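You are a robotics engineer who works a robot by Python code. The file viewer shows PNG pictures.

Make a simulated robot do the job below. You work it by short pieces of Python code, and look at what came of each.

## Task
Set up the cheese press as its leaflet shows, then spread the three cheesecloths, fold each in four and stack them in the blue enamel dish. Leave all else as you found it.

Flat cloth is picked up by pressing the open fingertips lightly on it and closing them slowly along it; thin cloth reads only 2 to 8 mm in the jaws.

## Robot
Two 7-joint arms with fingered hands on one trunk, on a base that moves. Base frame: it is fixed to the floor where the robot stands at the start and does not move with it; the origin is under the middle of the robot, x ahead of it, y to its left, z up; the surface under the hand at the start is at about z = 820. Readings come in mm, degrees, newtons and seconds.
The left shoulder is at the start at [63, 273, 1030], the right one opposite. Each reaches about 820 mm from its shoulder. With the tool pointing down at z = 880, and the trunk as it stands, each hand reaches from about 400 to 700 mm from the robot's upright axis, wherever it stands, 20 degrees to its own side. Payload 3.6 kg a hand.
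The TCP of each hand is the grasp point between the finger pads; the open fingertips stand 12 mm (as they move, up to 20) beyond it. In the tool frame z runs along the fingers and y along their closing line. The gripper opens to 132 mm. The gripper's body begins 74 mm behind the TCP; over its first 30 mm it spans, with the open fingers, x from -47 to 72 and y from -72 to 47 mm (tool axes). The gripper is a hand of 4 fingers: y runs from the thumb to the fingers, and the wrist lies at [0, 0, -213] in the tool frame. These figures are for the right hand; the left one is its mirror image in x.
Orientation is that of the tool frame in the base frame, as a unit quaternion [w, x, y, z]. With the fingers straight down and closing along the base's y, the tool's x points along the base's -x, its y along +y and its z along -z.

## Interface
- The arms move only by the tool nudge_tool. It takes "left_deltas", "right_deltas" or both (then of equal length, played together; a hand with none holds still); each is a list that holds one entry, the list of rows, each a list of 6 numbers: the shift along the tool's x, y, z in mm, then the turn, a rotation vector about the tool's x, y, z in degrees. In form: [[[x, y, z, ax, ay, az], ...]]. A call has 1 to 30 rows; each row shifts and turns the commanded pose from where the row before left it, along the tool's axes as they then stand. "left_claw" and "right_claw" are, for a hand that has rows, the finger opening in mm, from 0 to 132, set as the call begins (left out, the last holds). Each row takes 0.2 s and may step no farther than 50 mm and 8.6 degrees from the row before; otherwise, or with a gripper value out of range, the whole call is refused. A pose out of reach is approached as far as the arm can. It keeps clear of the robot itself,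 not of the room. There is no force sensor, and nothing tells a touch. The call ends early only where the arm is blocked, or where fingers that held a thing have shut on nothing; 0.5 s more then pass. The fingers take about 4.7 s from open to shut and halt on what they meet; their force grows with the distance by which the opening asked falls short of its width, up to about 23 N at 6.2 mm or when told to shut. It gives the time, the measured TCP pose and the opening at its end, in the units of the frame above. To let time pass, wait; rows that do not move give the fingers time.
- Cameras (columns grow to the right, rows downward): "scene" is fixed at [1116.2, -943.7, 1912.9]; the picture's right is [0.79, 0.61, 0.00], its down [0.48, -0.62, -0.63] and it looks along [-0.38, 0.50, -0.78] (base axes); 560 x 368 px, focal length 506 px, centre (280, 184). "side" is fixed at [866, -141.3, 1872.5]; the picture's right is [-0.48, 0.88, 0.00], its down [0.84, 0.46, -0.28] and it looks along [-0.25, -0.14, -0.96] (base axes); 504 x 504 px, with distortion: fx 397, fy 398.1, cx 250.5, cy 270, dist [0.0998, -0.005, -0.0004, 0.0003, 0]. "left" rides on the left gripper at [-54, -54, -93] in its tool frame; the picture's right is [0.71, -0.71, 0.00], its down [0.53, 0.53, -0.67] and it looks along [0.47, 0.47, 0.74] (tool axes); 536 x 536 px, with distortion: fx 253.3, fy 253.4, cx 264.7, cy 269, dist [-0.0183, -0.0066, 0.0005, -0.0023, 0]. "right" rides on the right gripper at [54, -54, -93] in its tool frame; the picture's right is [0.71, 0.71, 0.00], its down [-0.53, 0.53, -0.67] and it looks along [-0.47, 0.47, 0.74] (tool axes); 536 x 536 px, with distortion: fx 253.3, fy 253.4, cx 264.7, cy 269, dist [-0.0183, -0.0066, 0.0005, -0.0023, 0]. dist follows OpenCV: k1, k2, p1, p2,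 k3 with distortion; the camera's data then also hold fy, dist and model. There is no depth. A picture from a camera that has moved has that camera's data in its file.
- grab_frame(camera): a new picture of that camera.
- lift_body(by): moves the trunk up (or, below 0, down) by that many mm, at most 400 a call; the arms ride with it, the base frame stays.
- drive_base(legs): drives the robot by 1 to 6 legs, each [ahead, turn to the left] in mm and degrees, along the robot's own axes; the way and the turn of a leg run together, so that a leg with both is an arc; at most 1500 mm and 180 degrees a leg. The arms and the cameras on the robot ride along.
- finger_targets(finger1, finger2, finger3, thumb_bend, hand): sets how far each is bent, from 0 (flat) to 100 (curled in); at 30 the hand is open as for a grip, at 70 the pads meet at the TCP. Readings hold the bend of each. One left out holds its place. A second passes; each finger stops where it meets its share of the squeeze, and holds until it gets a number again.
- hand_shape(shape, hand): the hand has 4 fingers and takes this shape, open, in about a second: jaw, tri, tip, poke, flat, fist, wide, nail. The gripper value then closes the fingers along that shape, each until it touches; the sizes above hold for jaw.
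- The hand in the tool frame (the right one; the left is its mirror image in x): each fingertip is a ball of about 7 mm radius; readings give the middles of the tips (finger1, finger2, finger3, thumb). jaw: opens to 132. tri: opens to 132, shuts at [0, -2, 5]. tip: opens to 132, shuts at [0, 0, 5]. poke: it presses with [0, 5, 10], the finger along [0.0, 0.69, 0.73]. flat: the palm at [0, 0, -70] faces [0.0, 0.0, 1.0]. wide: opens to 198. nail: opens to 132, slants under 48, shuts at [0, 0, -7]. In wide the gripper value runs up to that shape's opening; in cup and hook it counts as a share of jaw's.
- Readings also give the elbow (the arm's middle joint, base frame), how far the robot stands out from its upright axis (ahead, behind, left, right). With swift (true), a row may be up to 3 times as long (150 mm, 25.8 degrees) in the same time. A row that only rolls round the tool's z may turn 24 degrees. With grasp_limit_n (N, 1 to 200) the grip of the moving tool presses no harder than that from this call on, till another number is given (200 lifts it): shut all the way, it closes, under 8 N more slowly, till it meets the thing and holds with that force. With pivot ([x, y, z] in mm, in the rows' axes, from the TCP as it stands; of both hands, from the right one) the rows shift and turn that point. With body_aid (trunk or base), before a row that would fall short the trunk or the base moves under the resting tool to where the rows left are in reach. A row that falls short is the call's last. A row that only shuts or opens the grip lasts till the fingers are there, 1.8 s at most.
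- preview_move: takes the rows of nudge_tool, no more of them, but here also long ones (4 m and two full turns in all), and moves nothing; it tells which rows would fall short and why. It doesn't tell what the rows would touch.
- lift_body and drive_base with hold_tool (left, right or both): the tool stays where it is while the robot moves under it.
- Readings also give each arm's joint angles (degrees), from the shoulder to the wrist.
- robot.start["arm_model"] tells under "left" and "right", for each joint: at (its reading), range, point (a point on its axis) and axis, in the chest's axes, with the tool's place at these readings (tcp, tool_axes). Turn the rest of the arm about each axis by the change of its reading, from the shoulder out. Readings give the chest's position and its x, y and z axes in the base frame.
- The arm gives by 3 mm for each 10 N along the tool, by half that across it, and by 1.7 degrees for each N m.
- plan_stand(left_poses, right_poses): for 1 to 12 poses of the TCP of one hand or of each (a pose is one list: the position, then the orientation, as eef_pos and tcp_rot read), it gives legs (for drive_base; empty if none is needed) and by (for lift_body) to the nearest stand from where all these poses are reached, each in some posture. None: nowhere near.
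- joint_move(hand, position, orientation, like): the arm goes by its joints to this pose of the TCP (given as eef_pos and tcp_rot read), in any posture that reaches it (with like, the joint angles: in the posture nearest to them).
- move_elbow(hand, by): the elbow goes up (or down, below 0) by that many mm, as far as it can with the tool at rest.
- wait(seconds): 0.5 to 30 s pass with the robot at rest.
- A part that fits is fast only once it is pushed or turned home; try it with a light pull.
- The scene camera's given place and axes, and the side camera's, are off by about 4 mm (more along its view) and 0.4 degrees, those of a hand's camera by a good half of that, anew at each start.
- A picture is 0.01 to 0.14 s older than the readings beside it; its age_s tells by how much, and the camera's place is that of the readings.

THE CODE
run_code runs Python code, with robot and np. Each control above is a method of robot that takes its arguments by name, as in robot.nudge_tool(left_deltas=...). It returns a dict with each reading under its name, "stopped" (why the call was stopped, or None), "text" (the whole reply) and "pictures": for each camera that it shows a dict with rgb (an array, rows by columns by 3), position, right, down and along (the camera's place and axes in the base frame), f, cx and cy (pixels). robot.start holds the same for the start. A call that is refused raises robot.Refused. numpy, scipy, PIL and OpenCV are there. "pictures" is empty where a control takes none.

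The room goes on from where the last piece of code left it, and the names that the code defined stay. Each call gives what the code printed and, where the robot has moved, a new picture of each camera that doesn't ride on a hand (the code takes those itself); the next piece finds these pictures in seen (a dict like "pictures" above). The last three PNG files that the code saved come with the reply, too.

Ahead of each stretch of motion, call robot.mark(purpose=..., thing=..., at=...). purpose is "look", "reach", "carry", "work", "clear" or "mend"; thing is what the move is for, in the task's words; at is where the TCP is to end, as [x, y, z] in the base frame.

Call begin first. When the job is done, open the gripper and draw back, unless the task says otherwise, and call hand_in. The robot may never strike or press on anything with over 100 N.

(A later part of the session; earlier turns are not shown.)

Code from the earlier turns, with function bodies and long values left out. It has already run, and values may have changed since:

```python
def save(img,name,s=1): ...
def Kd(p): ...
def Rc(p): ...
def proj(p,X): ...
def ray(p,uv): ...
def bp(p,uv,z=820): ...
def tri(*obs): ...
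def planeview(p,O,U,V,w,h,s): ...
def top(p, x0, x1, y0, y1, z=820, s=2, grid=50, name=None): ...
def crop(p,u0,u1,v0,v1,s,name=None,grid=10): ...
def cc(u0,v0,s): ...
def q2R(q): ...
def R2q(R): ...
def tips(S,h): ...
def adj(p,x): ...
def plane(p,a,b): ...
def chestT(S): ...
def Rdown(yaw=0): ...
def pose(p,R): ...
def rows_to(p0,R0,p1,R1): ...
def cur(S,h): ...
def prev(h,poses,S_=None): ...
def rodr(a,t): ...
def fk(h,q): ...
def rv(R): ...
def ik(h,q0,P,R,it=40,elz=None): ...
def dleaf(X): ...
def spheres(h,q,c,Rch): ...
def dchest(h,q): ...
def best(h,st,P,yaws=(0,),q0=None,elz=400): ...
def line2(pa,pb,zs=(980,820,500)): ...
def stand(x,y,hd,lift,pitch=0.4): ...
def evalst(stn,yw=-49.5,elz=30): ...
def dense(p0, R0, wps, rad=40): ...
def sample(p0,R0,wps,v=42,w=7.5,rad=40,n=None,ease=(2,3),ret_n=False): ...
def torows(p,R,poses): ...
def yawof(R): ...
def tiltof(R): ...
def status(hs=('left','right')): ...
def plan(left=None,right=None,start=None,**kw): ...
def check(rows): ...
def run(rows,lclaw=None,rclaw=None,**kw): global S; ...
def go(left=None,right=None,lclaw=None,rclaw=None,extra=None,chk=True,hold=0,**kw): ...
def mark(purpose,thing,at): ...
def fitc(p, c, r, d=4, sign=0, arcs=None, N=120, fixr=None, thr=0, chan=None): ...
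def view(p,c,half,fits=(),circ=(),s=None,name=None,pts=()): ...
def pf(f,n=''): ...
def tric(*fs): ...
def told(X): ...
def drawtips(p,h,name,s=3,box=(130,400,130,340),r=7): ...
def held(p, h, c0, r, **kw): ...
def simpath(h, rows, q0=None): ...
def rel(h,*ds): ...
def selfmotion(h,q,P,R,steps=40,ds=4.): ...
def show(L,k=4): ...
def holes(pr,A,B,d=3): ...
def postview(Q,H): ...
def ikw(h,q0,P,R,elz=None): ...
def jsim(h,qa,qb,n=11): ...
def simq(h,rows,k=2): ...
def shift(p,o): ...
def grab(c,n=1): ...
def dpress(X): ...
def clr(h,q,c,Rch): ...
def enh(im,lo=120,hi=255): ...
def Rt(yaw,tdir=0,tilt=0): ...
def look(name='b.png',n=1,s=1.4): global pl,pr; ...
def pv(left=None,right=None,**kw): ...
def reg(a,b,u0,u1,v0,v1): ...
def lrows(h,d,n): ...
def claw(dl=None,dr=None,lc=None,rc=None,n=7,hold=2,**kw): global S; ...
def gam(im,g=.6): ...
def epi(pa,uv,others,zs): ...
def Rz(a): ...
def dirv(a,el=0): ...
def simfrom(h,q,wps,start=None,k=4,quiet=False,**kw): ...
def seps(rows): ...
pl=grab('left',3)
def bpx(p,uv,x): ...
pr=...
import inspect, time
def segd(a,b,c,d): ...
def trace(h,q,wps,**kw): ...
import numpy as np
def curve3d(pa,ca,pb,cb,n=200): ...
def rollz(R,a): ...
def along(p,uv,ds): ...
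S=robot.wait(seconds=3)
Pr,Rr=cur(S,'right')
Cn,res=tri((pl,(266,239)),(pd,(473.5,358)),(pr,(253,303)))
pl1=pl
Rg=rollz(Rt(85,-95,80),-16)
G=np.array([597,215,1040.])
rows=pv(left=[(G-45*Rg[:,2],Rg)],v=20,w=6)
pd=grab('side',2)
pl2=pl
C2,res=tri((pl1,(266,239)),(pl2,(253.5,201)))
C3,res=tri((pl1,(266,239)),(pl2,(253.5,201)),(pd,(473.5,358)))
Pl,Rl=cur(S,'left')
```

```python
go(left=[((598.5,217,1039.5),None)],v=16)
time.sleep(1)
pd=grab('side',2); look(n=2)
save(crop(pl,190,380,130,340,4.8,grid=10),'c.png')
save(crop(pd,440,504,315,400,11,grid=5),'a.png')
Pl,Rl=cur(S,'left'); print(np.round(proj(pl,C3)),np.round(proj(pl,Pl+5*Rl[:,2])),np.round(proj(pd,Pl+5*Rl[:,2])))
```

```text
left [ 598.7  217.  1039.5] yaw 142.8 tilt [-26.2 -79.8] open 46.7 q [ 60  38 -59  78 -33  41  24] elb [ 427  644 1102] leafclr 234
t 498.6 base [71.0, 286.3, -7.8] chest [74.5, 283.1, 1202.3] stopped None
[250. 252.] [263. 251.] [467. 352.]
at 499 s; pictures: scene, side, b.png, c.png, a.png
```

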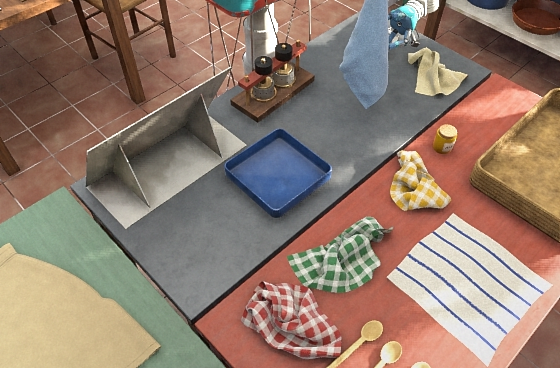

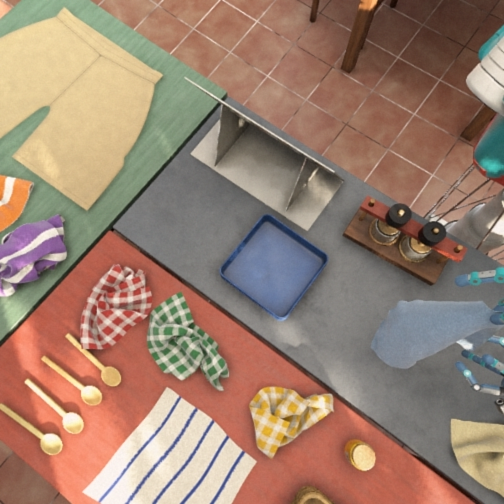

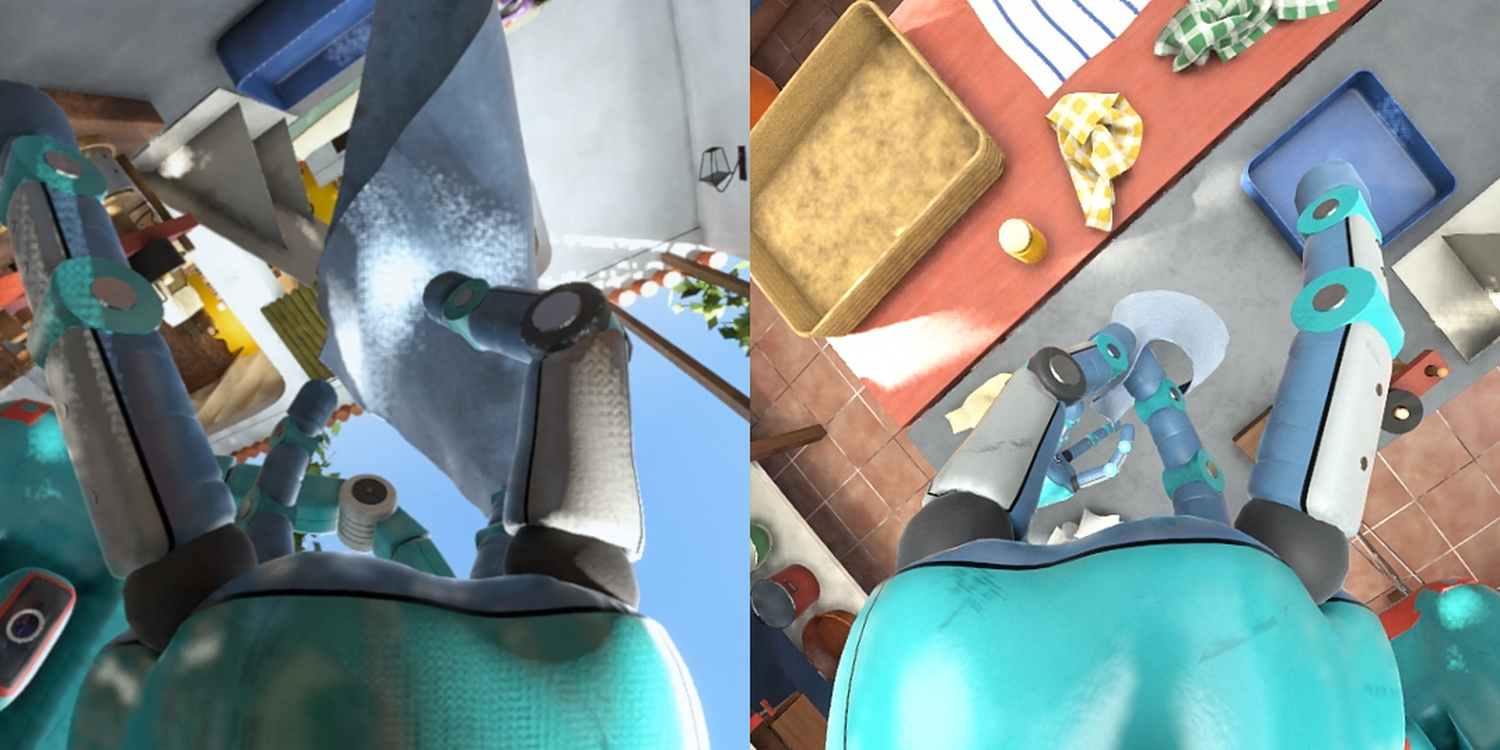

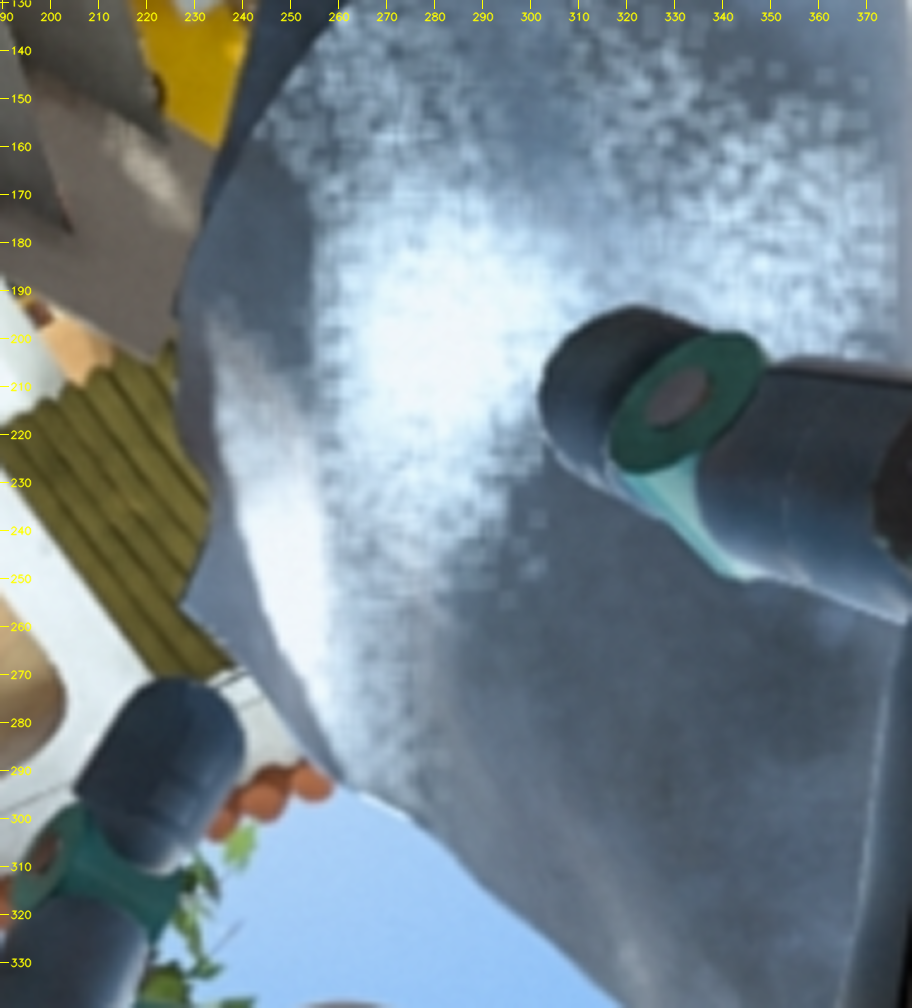

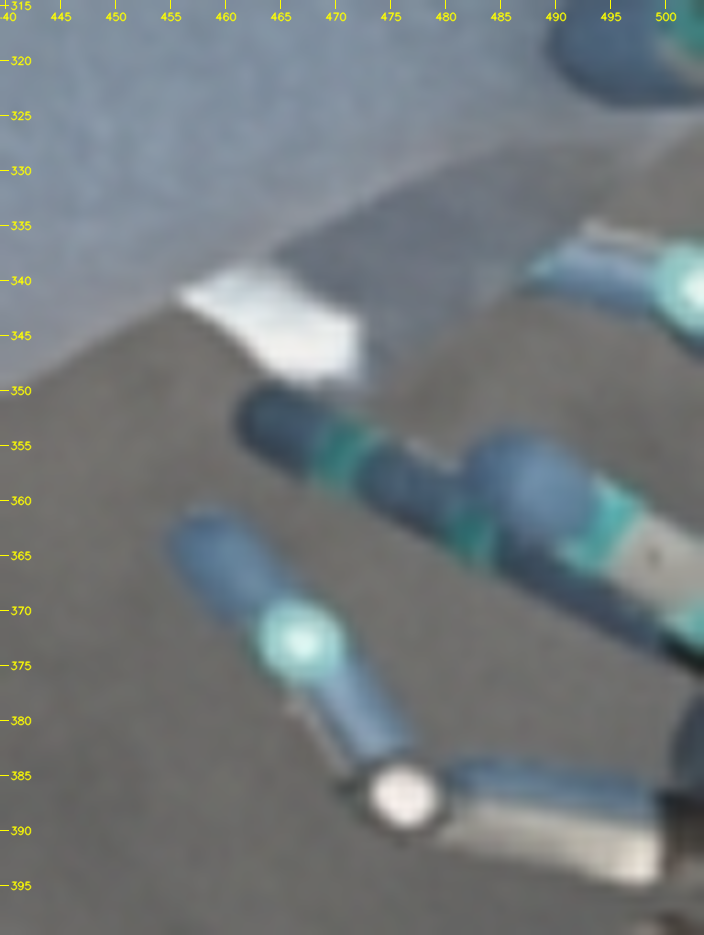

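```python
C4,res=tri((pl,(227,256)),(pd,(470,351.5))); print(C4,res,np.round(Rl.T@(C4-Pl)))
mark('mend','blue cheesecloth',list(np.round(Pl)))
claw([0,0,0],None,0,None,n=1,hold=0,grasp_limit_n=18)
if S['left_opening']>6: claw([0,0,0],None,0,None,n=1,hold=0)
time.sleep(1)
pd=grab('side',1); look(n=1)
save(crop(pl,190,380,130,340,4.8,grid=10),'c.png')
save(crop(pd,440,504,315,400,11,grid=5),'a.png')
```

```text
[ 588.9175171   222.71750872 1027.87300669] [array([ 2.4, -5. ]), array([ 1.3, -0.4])] [-15.   7.  -3.]
left [ 598.6  217.1 1039.3] yaw 143.0 tilt [-26.1 -79.9] open 0.0 q [ 60  38 -59  78 -33  41  24] elb [ 427  645 1102] leafclr 234
t 500.9 base [71.0, 286.3, -7.8] chest [74.5, 283.1, 1202.3] stopped None
at 502 s; pictures: scene, side, b.png, c.png, a.png
```

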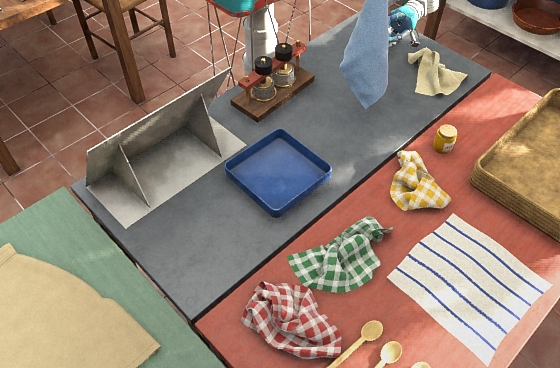

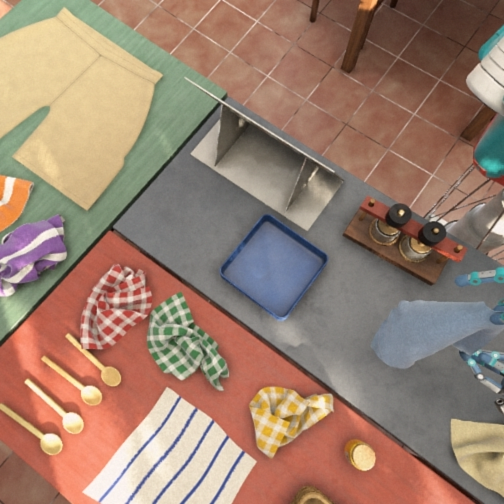

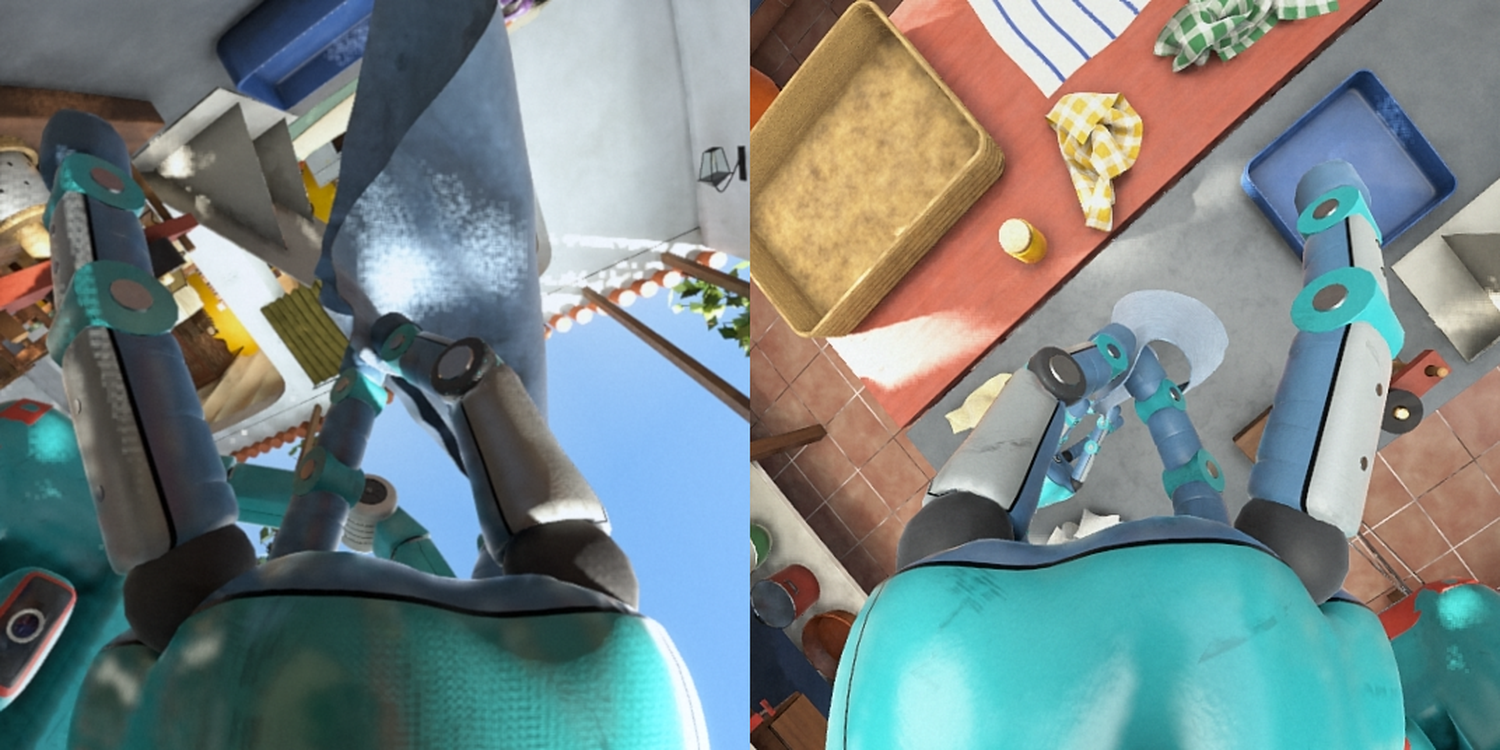

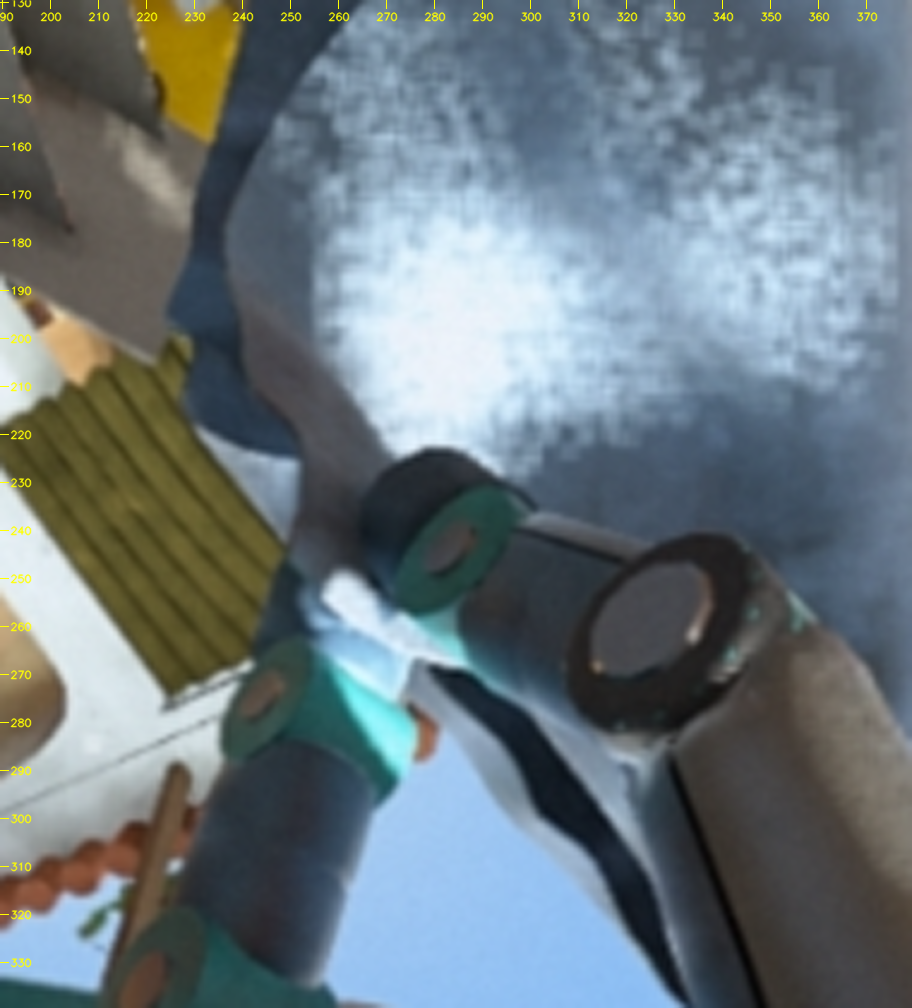

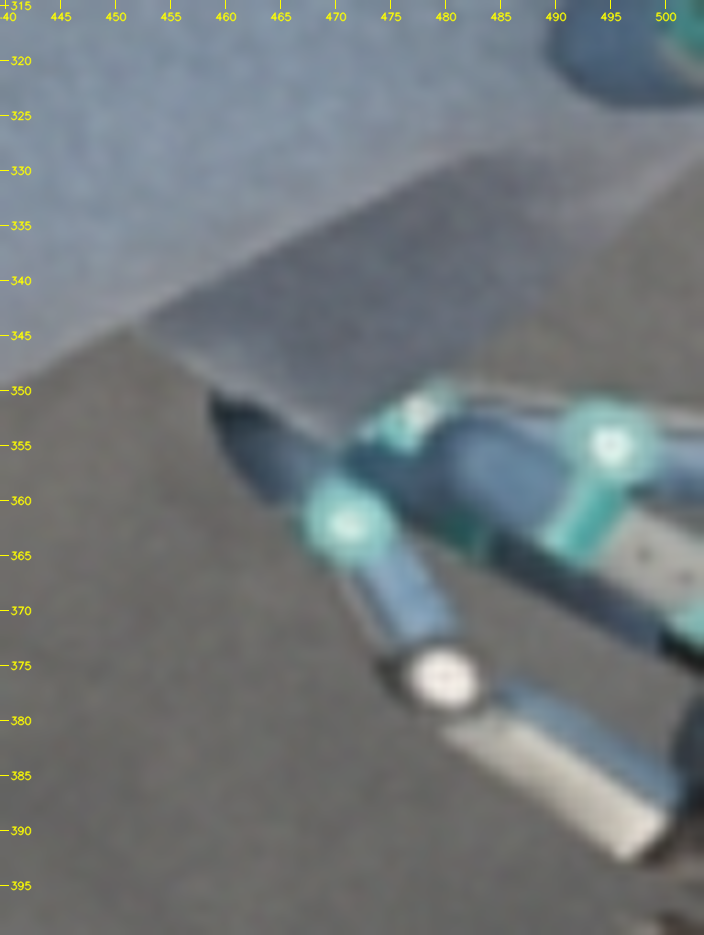

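```python
wl=[((580,272,1075),Rt(90,-88,45),30),((510,293,1155),Rt(90,-40,10))]
wr=[((575,85,1245),Rt(88,-10,22),30),((510,31,1155),Rt(92,55,18))]
rows=pv(left=wl,right=wr,v=26,w=6.5)
print(np.round(seps(rows)))
simq('left',rows['left'],k=3); simq('right',rows['right'],k=3)
```

```text
15 every row is in reach
[265. 259. 252. 248. 245. 243. 242. 241. 239. 239. 241. 246. 252. 257.
 260.]
[ 597  220 1041] [ 61  39 -61  79 -35  40  25] [ 430  648 1111] 236 0
[ 589  244 1057] [ 74  49 -72  89 -44  37  38] [ 439  671 1189] 250 0
[ 577  268 1077] [ 91  54 -86  97 -56  38  53] [ 436  671 1273] 261 0
[ 550  281 1110] [108  53 -94 101 -63  49  70] [ 423  644 1349] 267 0
[ 519  290 1145] [120  48 -97 101 -62  64  79] [ 405  603 1402] 276 0
[ 510  293 1155] [123  46 -98 101 -61  69  80] [ 399  590 1414] 279 0
[ 607  121 1291] [ 123   32  -83   69   89  -98 -124] [ 332  -28 1407] 282 0
[ 587   99 1263] [ 117   42  -79   80   94  -94 -123] [ 327  -87 1392] 251 0
[ 564   76 1230] [ 111   51  -75   89   99  -89 -123] [ 314 -142 1369] 219 0
[ 540   56 1196] [ 104   59  -73   97  103  -85 -126] [ 297 -183 1344] 196 0
[ 517   37 1164] [  97   65  -71  102  108  -80 -130] [ 277 -217 1321] 180 0
[ 510   31 1155] [  95   67  -71  103  109  -79 -131] [ 270 -225 1314] 176 0
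at 502 s; pictures: scene, side
```

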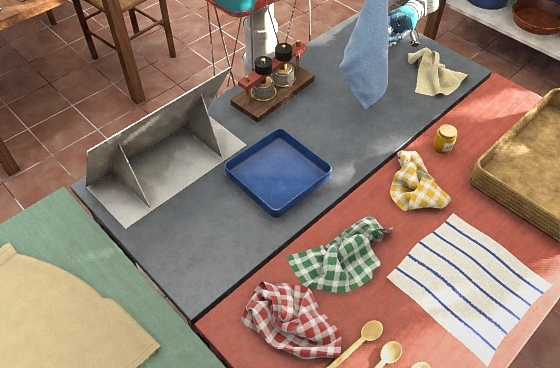

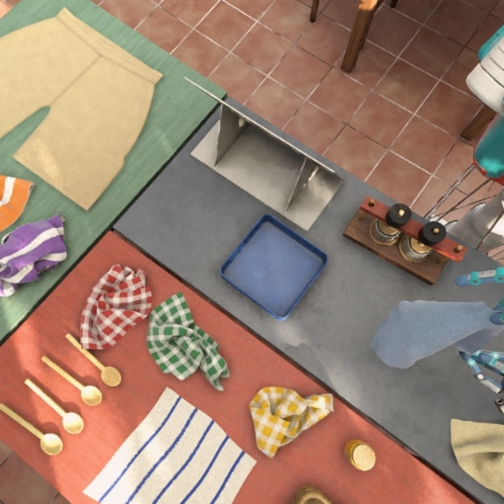

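```python
mark('work','blue cheesecloth',[510,293,1155])
run(rows); status()
time.sleep(1.5)
ps=grab('scene',1); pd=grab('side',1); look(n=1)
save(crop(ps,260,420,0,140,7,grid=10),'a.png')
save(crop(pd,350,504,220,380,6,grid=10),'c.png')
```

```text
left [ 510.   292.6 1155.3] yaw 89.6 tilt [ 7.6 -6.6] open 0.0 q [124  46 -98 101 -61  69  80] elb [ 398  590 1417] leafclr 280
right [ 510.3   30.8 1154.2] yaw 93.2 tilt [10.6 15. ] open 0.0 q [  95   67  -70  104  109  -79 -131] elb [ 270 -226 1314] leafclr 175
t 505.2 base [71.0, 286.3, -7.8] chest [74.7, 283.3, 1203.2] stopped None
at 507 s; pictures: scene, side, b.png, a.png, c.png
```

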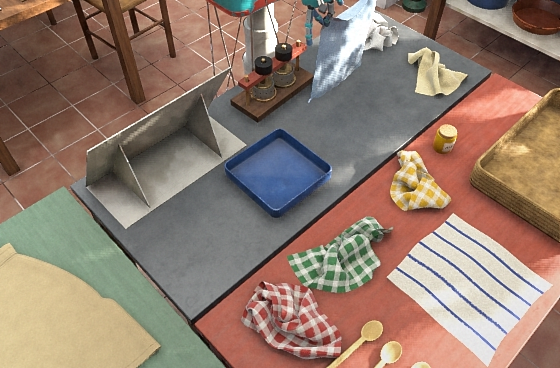

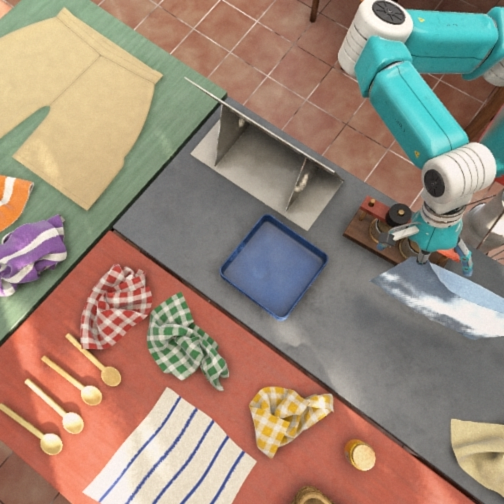

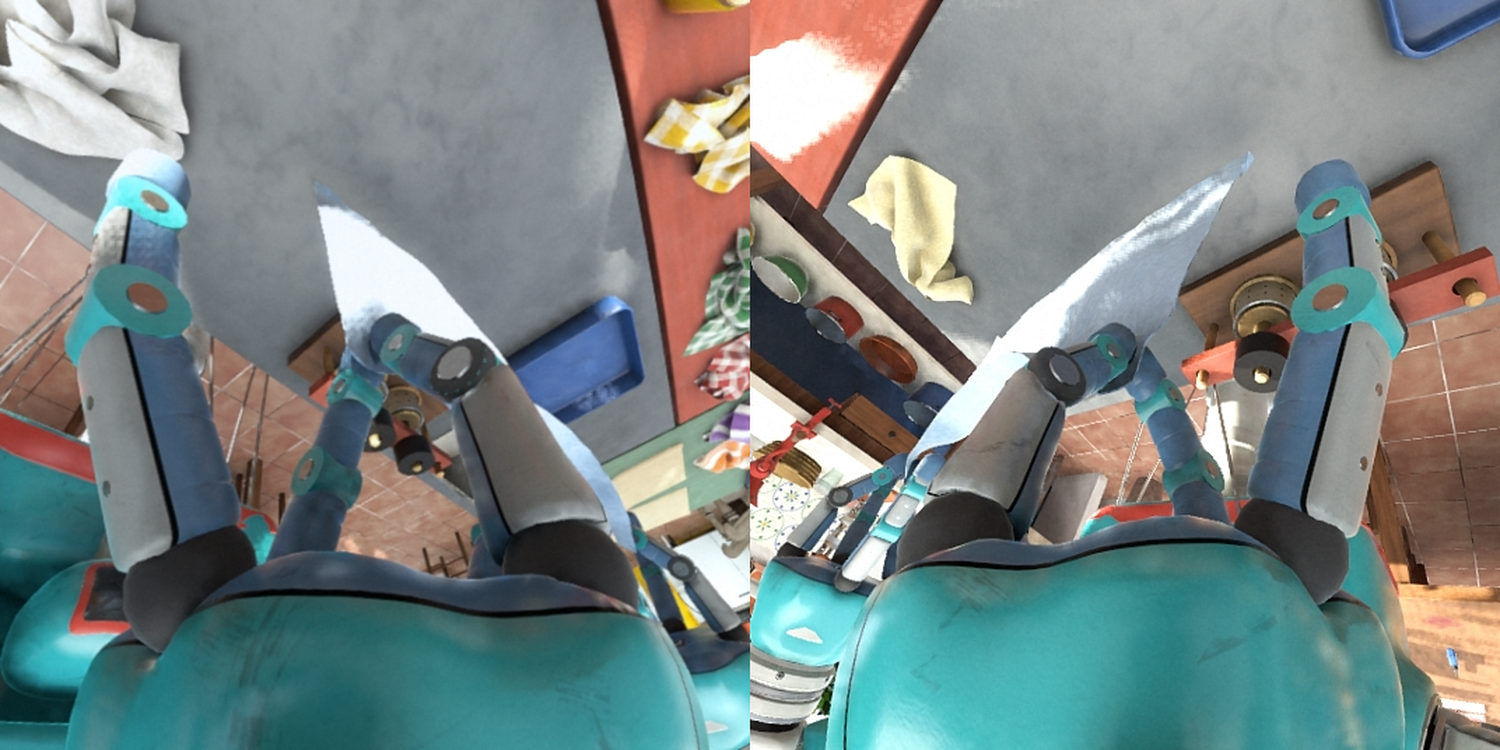

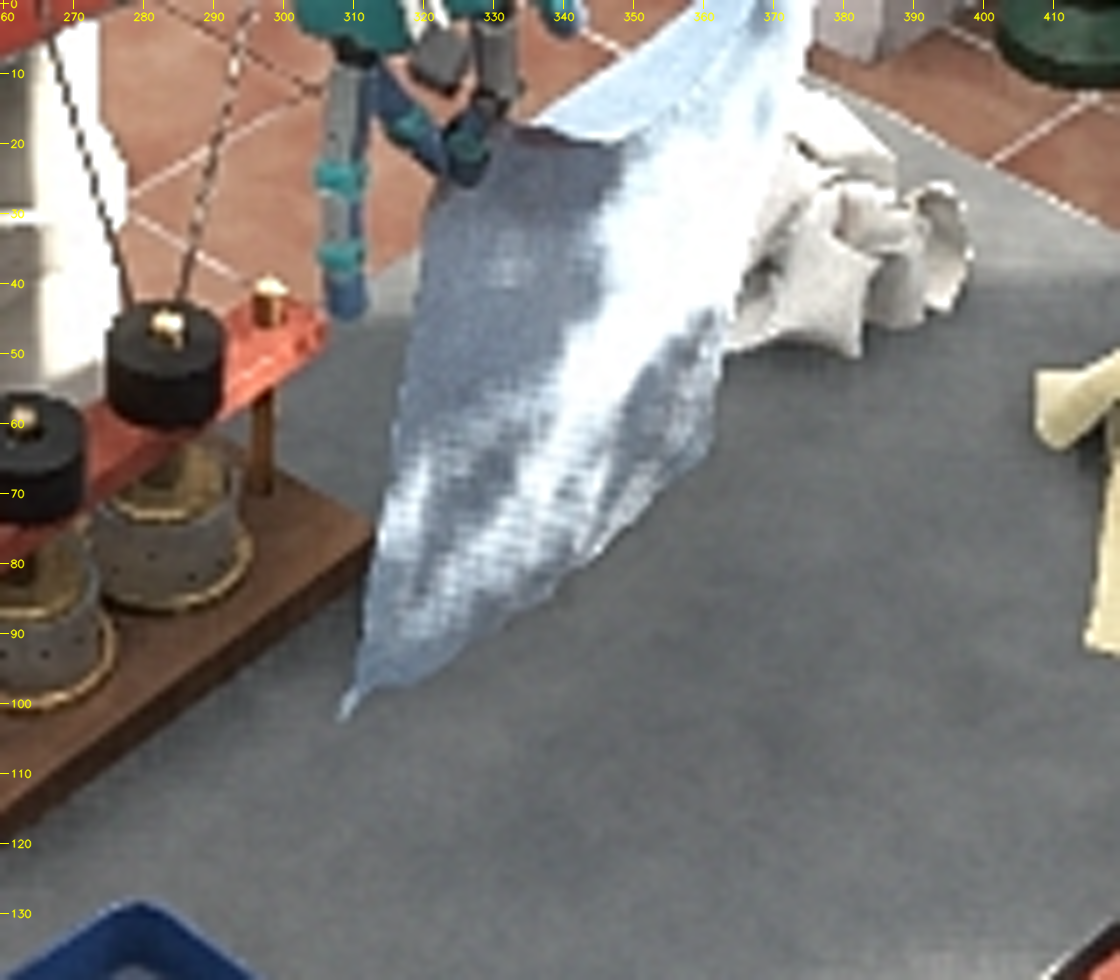

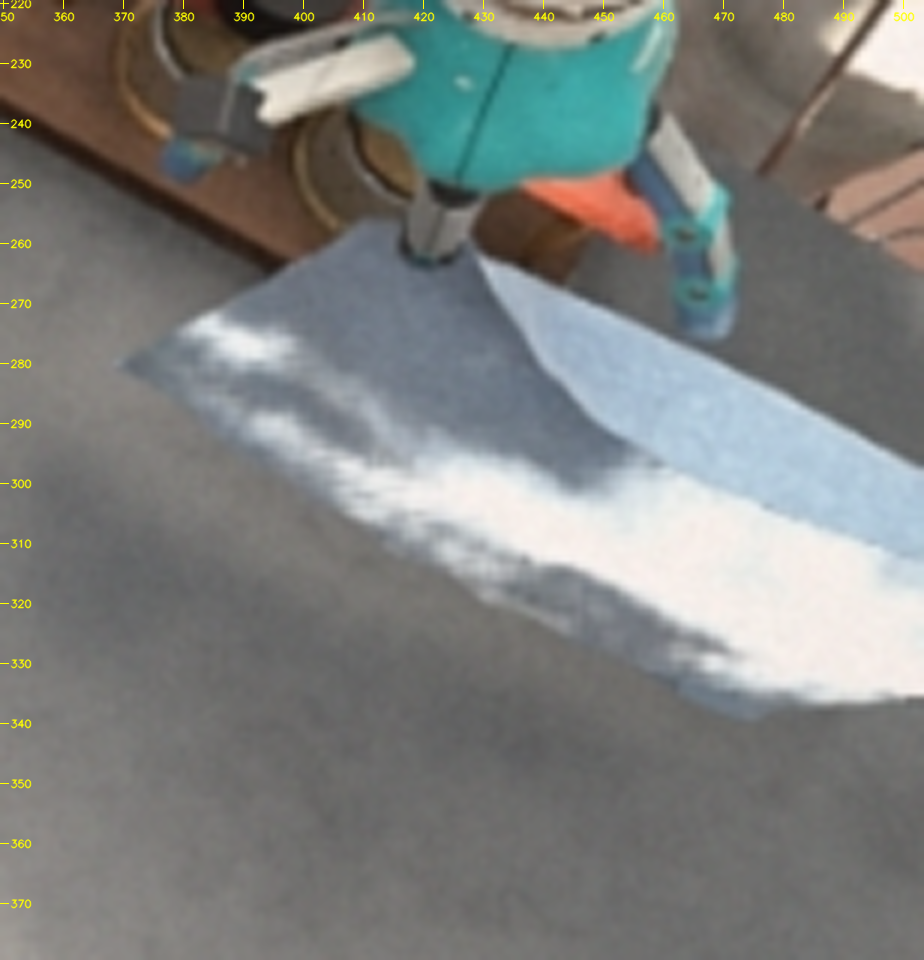

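```python
print(tri((ps,(308.5,102)),(pd,(370,280)),(pr,(358,109))))
print(tri((ps,(361,64)),(pd,(476,338)),(pl,(224,128))))
ql=np.array(S['left_joint angles'],float); q=np.array(S['right_joint angles'],float)
yl,yr=296,28
RL1=Rt(90,0,8); RR1=Rt(95,55,16); RL2=Rt(90,0,22); RR2=Rt(105,22,24)
wl=[((505,yl,1120),RL1,15),((650,yl,975),RL1),((590,yl,945),Rt(90,0,15),30),((505,yl,850),RL2)]
wr=[((505,yr,1120),RR1,15),((650,yr,975),RR1),((590,yr,945),Rt(100,35,20),30),((505,yr,850),RR2)]
simfrom('left',ql,wl,k=3,v=28); print()
simfrom('right',q,wr,k=2,v=28)
P,R=cur(S,'right'); L=selfmotion('right',q,P,R,steps=50)
for e in L[::5]: print(np.round(e[0]),np.round(e[1]))
```

```text
(array([497.53727036,   3.89389707, 890.04443824]), [array([ 0.1, -0.2]), array([-1.1,  0.3]), array([-0.8,  2.2])])
(array([502.14021973, 290.73581429, 859.26080621]), [array([-0.7, -0.9]), array([-1.6,  1.1]), array([-1. , -0.4])])
[ 509  294 1145] [124  45 -99 101 -62  69  81] [ 401  582 1415] 269 0
[ 543  296 1082] [ 118   38 -104   95  -67   67   79] [ 423  555 1383] 233 0
[ 603  296 1022] [ 109   33 -106   81  -70   64   71] [ 445  536 1333] 236 0
[618 296 959] [ 105   29 -111   79  -77   56   75] [ 454  523 1300] 217 0
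[555 296 905] [ 108   25 -120   97  -96   46  104] [ 449  503 1307] 144 0
[510 296 856] [ 105   19 -124  103 -114   47  126] [ 450  476 1280] 96 0
[505 296 850] [ 104   18 -124  104 -116   48  129] [ 450  473 1275] 91 0

[ 509   30 1144] [  94   67  -71  104  108  -78 -132] [ 271 -227 1309] 171 0
[ 524   28 1101] [  90   64  -73  102  104  -76 -135] [ 284 -222 1291] 149 0
[ 564   28 1061] [  87   58  -75   93  101  -73 -140] [ 307 -204 1268] 120 0
[ 603   28 1022] [  85   51  -77   81  100  -71 -146] [ 329 -181 1244] 90 0
[635  28 978] [  82   44  -78   70   98  -68 -153] [ 347 -156 1217] 63 0
[594  28 944] [  78   52  -82   90   86  -57 -142] [ 320 -194 1212] 63 0
[554  28 905] [  74   55  -86  101   73  -52 -133] [ 303 -212 1199] 42 0
[520  28 867] [  70   56  -89  108   59  -50 -124] [ 291 -222 1179] 25 0
[505  28 850] [  67   57  -90  111   52  -50 -120] [ 285 -226 1168] 21 0
[ 145.   54. -144.  103.  157.  -45. -165.] [ 227. -118. 1478.]
[ 139.   59. -134.  103.  145.  -49. -155.] [ 231. -147. 1457.]
[ 132.   64. -122.  103.  135.  -54. -148.] [ 236. -173. 1432.]
[ 123.   67. -109.  103.  127.  -60. -142.] [ 244. -194. 1403.]
[ 113.   68.  -96.  104.  120.  -66. -137.] [ 252. -210. 1373.]
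[ 103.   68.  -82.  104.  114.  -73. -134.] [ 262. -221. 1340.]
[  93.   66.  -67.  103.  108.  -80. -131.] [ 273. -226. 1306.]
[  83.   62.  -54.  103.  102.  -89. -129.] [ 285. -226. 1268.]
[  75.   56.  -40.  103.   96.  -98. -127.] [ 300. -217. 1228.]
[  69.   49.  -28.  102.   88. -108. -127.] [ 315. -197. 1187.]
at 507 s; pictures: none, as the robot has not moved
```

```python
S=robot.move_elbow(hand='right',by=100); status(('right',))
yl,yr=295,30
wl=[((500,yl,1128),RL1,15),((660,yl,985),RL1)]
wr=[((500,yr,1112),RR1,15),((660,yr,969),RR1)]
rows=pv(left=wl,right=wr,v=22,w=5)
print(np.round(seps(rows)))
simq('right',rows['right'],k=3)
```

```text
right [ 510.3   31.1 1155. ] yaw 93.4 tilt [10.6 14.7] open 0.0 q [ 126   66 -114  103  129  -58 -144] elb [ 240 -187 1414] leafclr 229
t 508.4 base [71.0, 286.3, -7.8] chest [74.5, 283.1, 1203.1] stopped None
14 every row is in reach
[260. 263. 264. 264. 264. 264. 264. 264. 264. 264. 264. 264. 264. 264.]
[ 508   31 1147] [ 125   66 -114  104  128  -57 -144] [ 242 -188 1412] 223 0
[ 520   30 1094] [ 120   62 -116  103  125  -52 -145] [ 267 -181 1394] 198 0
[ 568   30 1051] [ 112   55 -115   92  125  -51 -151] [ 306 -161 1361] 195 0
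[ 617   30 1007] [ 104   46 -113   76  127  -51 -158] [ 341 -136 1318] 165 0
[656  30 973] [  97   38 -111   60  129  -54 -165] [ 365 -109 1274] 129 0
[660  30 969] [  97   37 -110   58  130  -55 -166] [ 367 -105 1269] 126 0
at 508 s; pictures: scene, side
```

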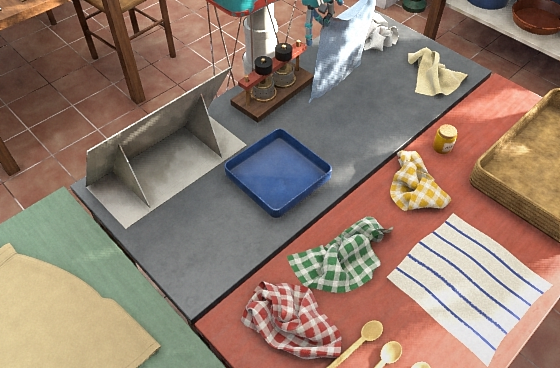

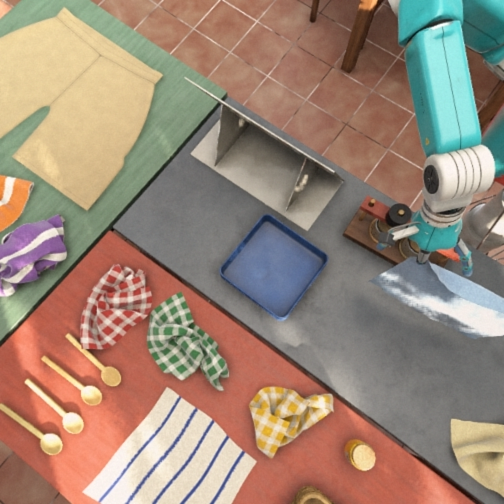

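```python
RR1=Rt(86,45,16)
wl=[((482,yl,1138),RL1,15),((655,yl,968),RL1)]
wr=[((482,yr,1120),RR1,15),((655,yr,952),RR1)]
mark('work','blue cheesecloth',[655,30,952])
go(left=wl,right=wr,v=20,w=5)
ps=grab('scene',3); pd=grab('side',3); look(n=1)
save(top(pd,420,760,-60,360,z=822,s=2.6,grid=20),'a.png')
save(top(ps,420,760,-60,360,z=822,s=2.6,grid=20),'c.png')
```

```text
left [655.3 296.  967.5] yaw 89.8 tilt [7.7 0.2] open 0.0 q [ 101   25 -106   63  -71   64   60] elb [ 457  511 1275] leafclr 257
right [655.5  29.7 951.6] yaw 87.1 tilt [11.6 11.6] open 0.0 q [  97   38 -113   64  126  -48 -153] elb [ 365 -110 1272] leafclr 127
t 512.2 base [71.0, 286.3, -7.8] chest [74.9, 283.2, 1203.4] stopped None
at 512 s; pictures: scene, side, b.png, a.png, c.png
```

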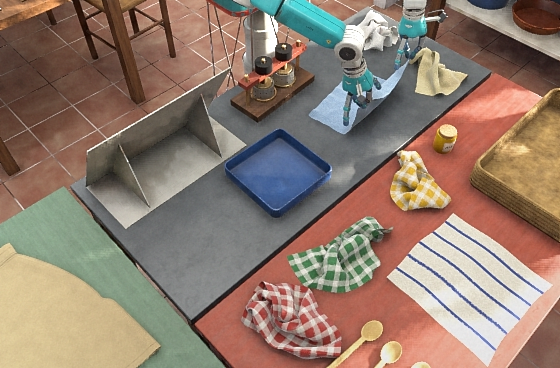

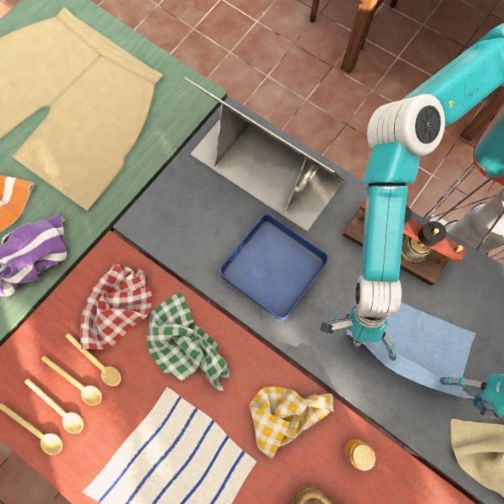

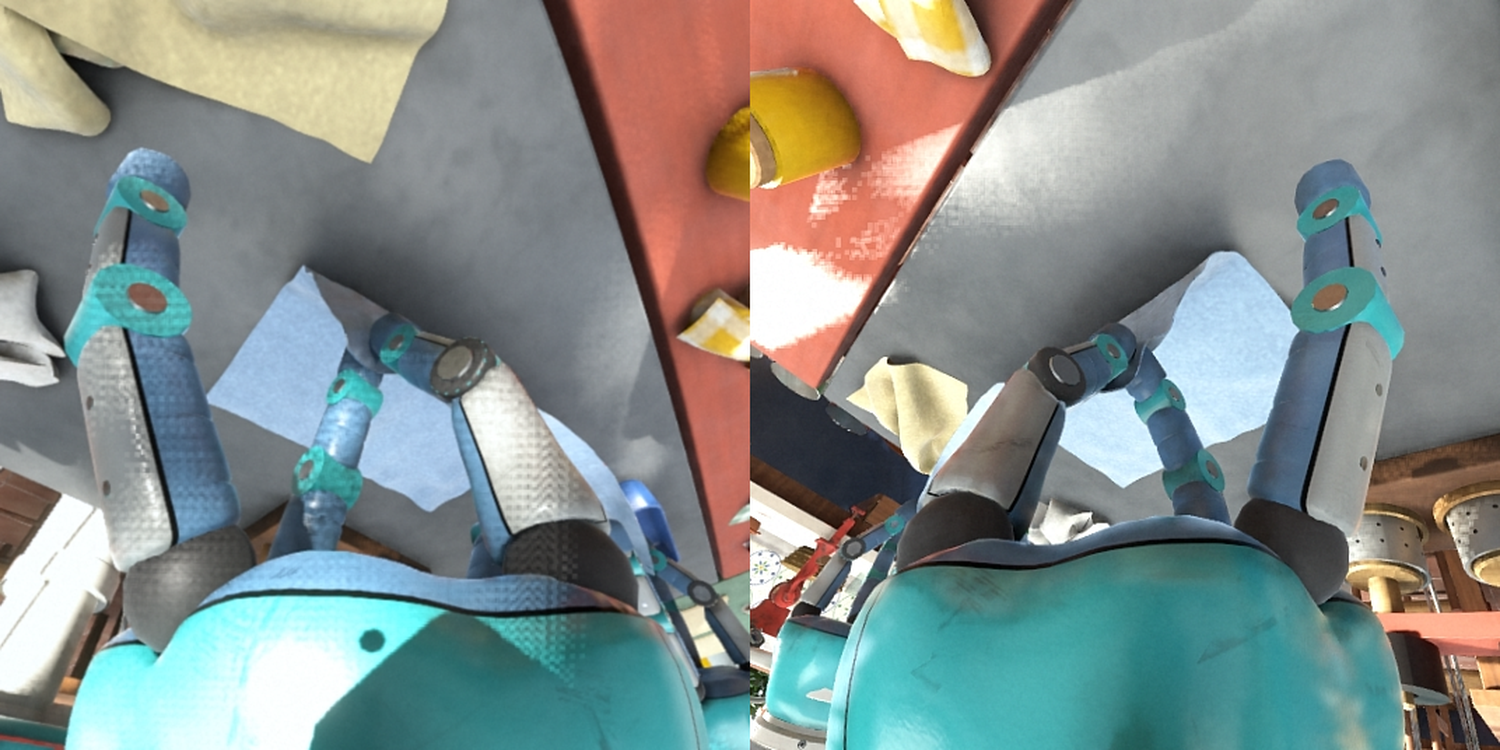

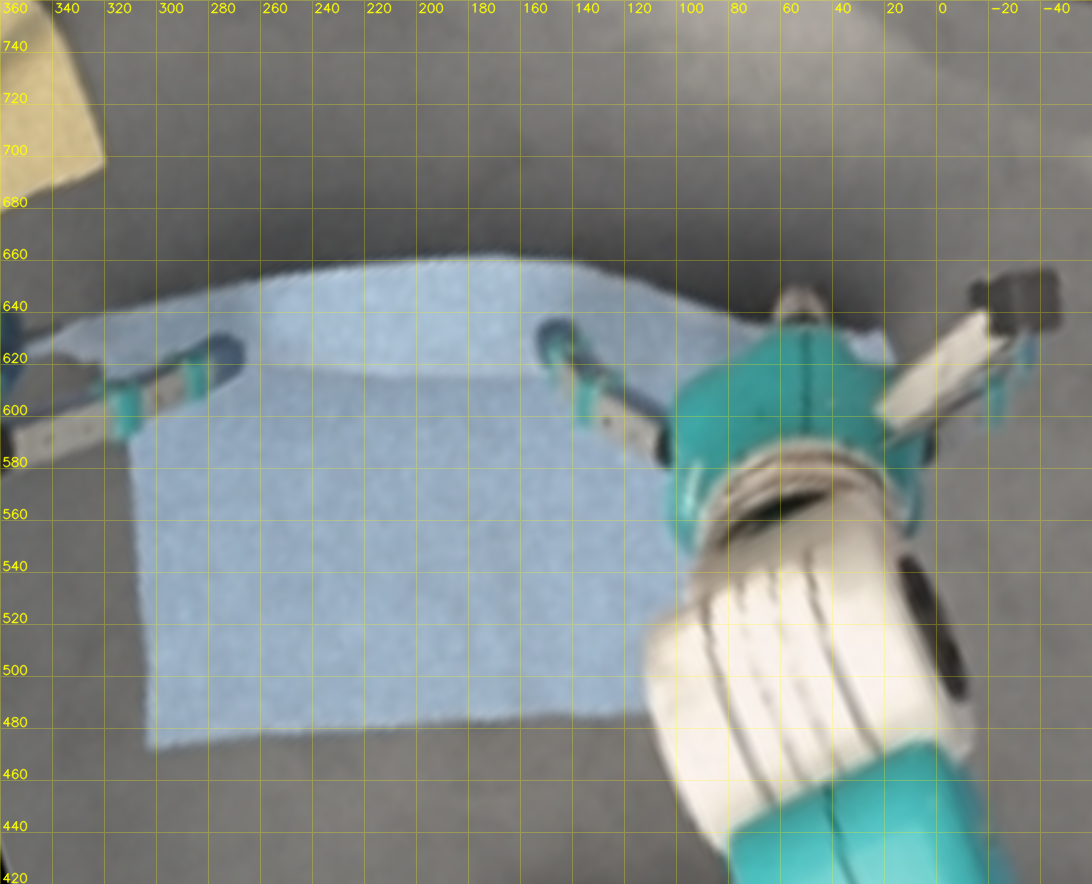

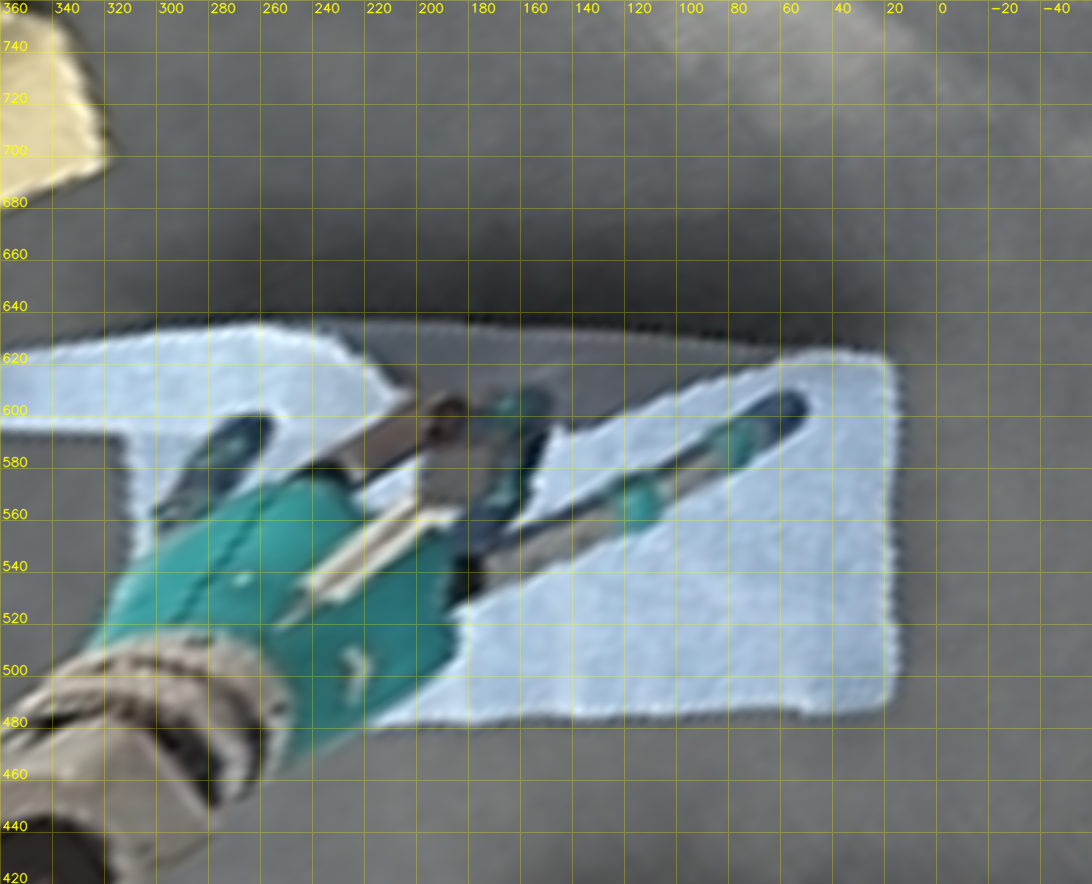

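```python
RL2=Rt(92,0,22); RR2=Rt(103,22,24)
wl=[((598,295,962),Rt(90,0,12),30),((540,295,925),Rt(91,0,17),30),((502,295,872),RL2)]
wr=[((610,32,948),Rt(92,38,18),30),((560,34,915),Rt(98,28,21),30),((528,36,870),RR2)]
rows=pv(left=wl,right=wr,v=20,w=5); print(np.round(seps(rows)))
simq('right',rows['right'],k=3); simq('left',rows['left'],k=4)
mark('work','blue cheesecloth',[515,36,848])
run(rows); status()
ps=grab('scene',3); pd=grab('side',3); look(n=2)
save(top(pd,420,700,-40,360,z=822,s=2.8,grid=20),'a.png')
save(top(ps,420,700,-40,360,z=822,s=2.8,grid=20),'c.png')
```

```text
12 every row is in reach
[265. 264. 263. 263. 262. 262. 261. 261. 260. 260. 260. 260.]
[649  30 951] [  98   39 -114   66  125  -47 -152] [ 363 -114 1275] 129 0
[606  32 943] [ 102   45 -120   85  116  -36 -145] [ 347 -134 1305] 144 0
[565  34 916] [ 108   43 -133   98   99  -20 -127] [ 345 -121 1330] 111 0
[536  36 881] [ 106   42 -136  105   59  -19  -92] [ 350 -121 1315] 67 0
[528  36 870] [ 102   44 -133  107   52  -23  -89] [ 348 -134 1299] 53 0
[648 296 967] [ 101   26 -107   66  -72   63   63] [ 457  514 1279] 250 0
[578 295 949] [ 107   30 -113   91  -84   53   88] [ 450  525 1314] 178 0
[521 295 898] [ 108   24 -120  104 -105   48  118] [ 448  496 1307] 116 0
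[502 295 872] [ 106   20 -121  107 -114   50  129] [ 450  482 1289] 97 0
left [501.9 294.6 871.7] yaw 91.9 tilt [22.3  0.1] open 0.0 q [ 106   20 -122  107 -114   50  130] elb [ 448  479 1292] leafclr 96
right [527.8  36.9 870.1] yaw 103.4 tilt [22.3  9.6] open 0.0 q [  96   48 -123  107   57  -30 -100] elb [ 337 -163 1276] leafclr 54
t 515.4 base [71.0, 286.3, -7.8] chest [74.6, 283.1, 1202.7] stopped None
at 515 s; pictures: scene, side, b.png, a.png, c.png
```

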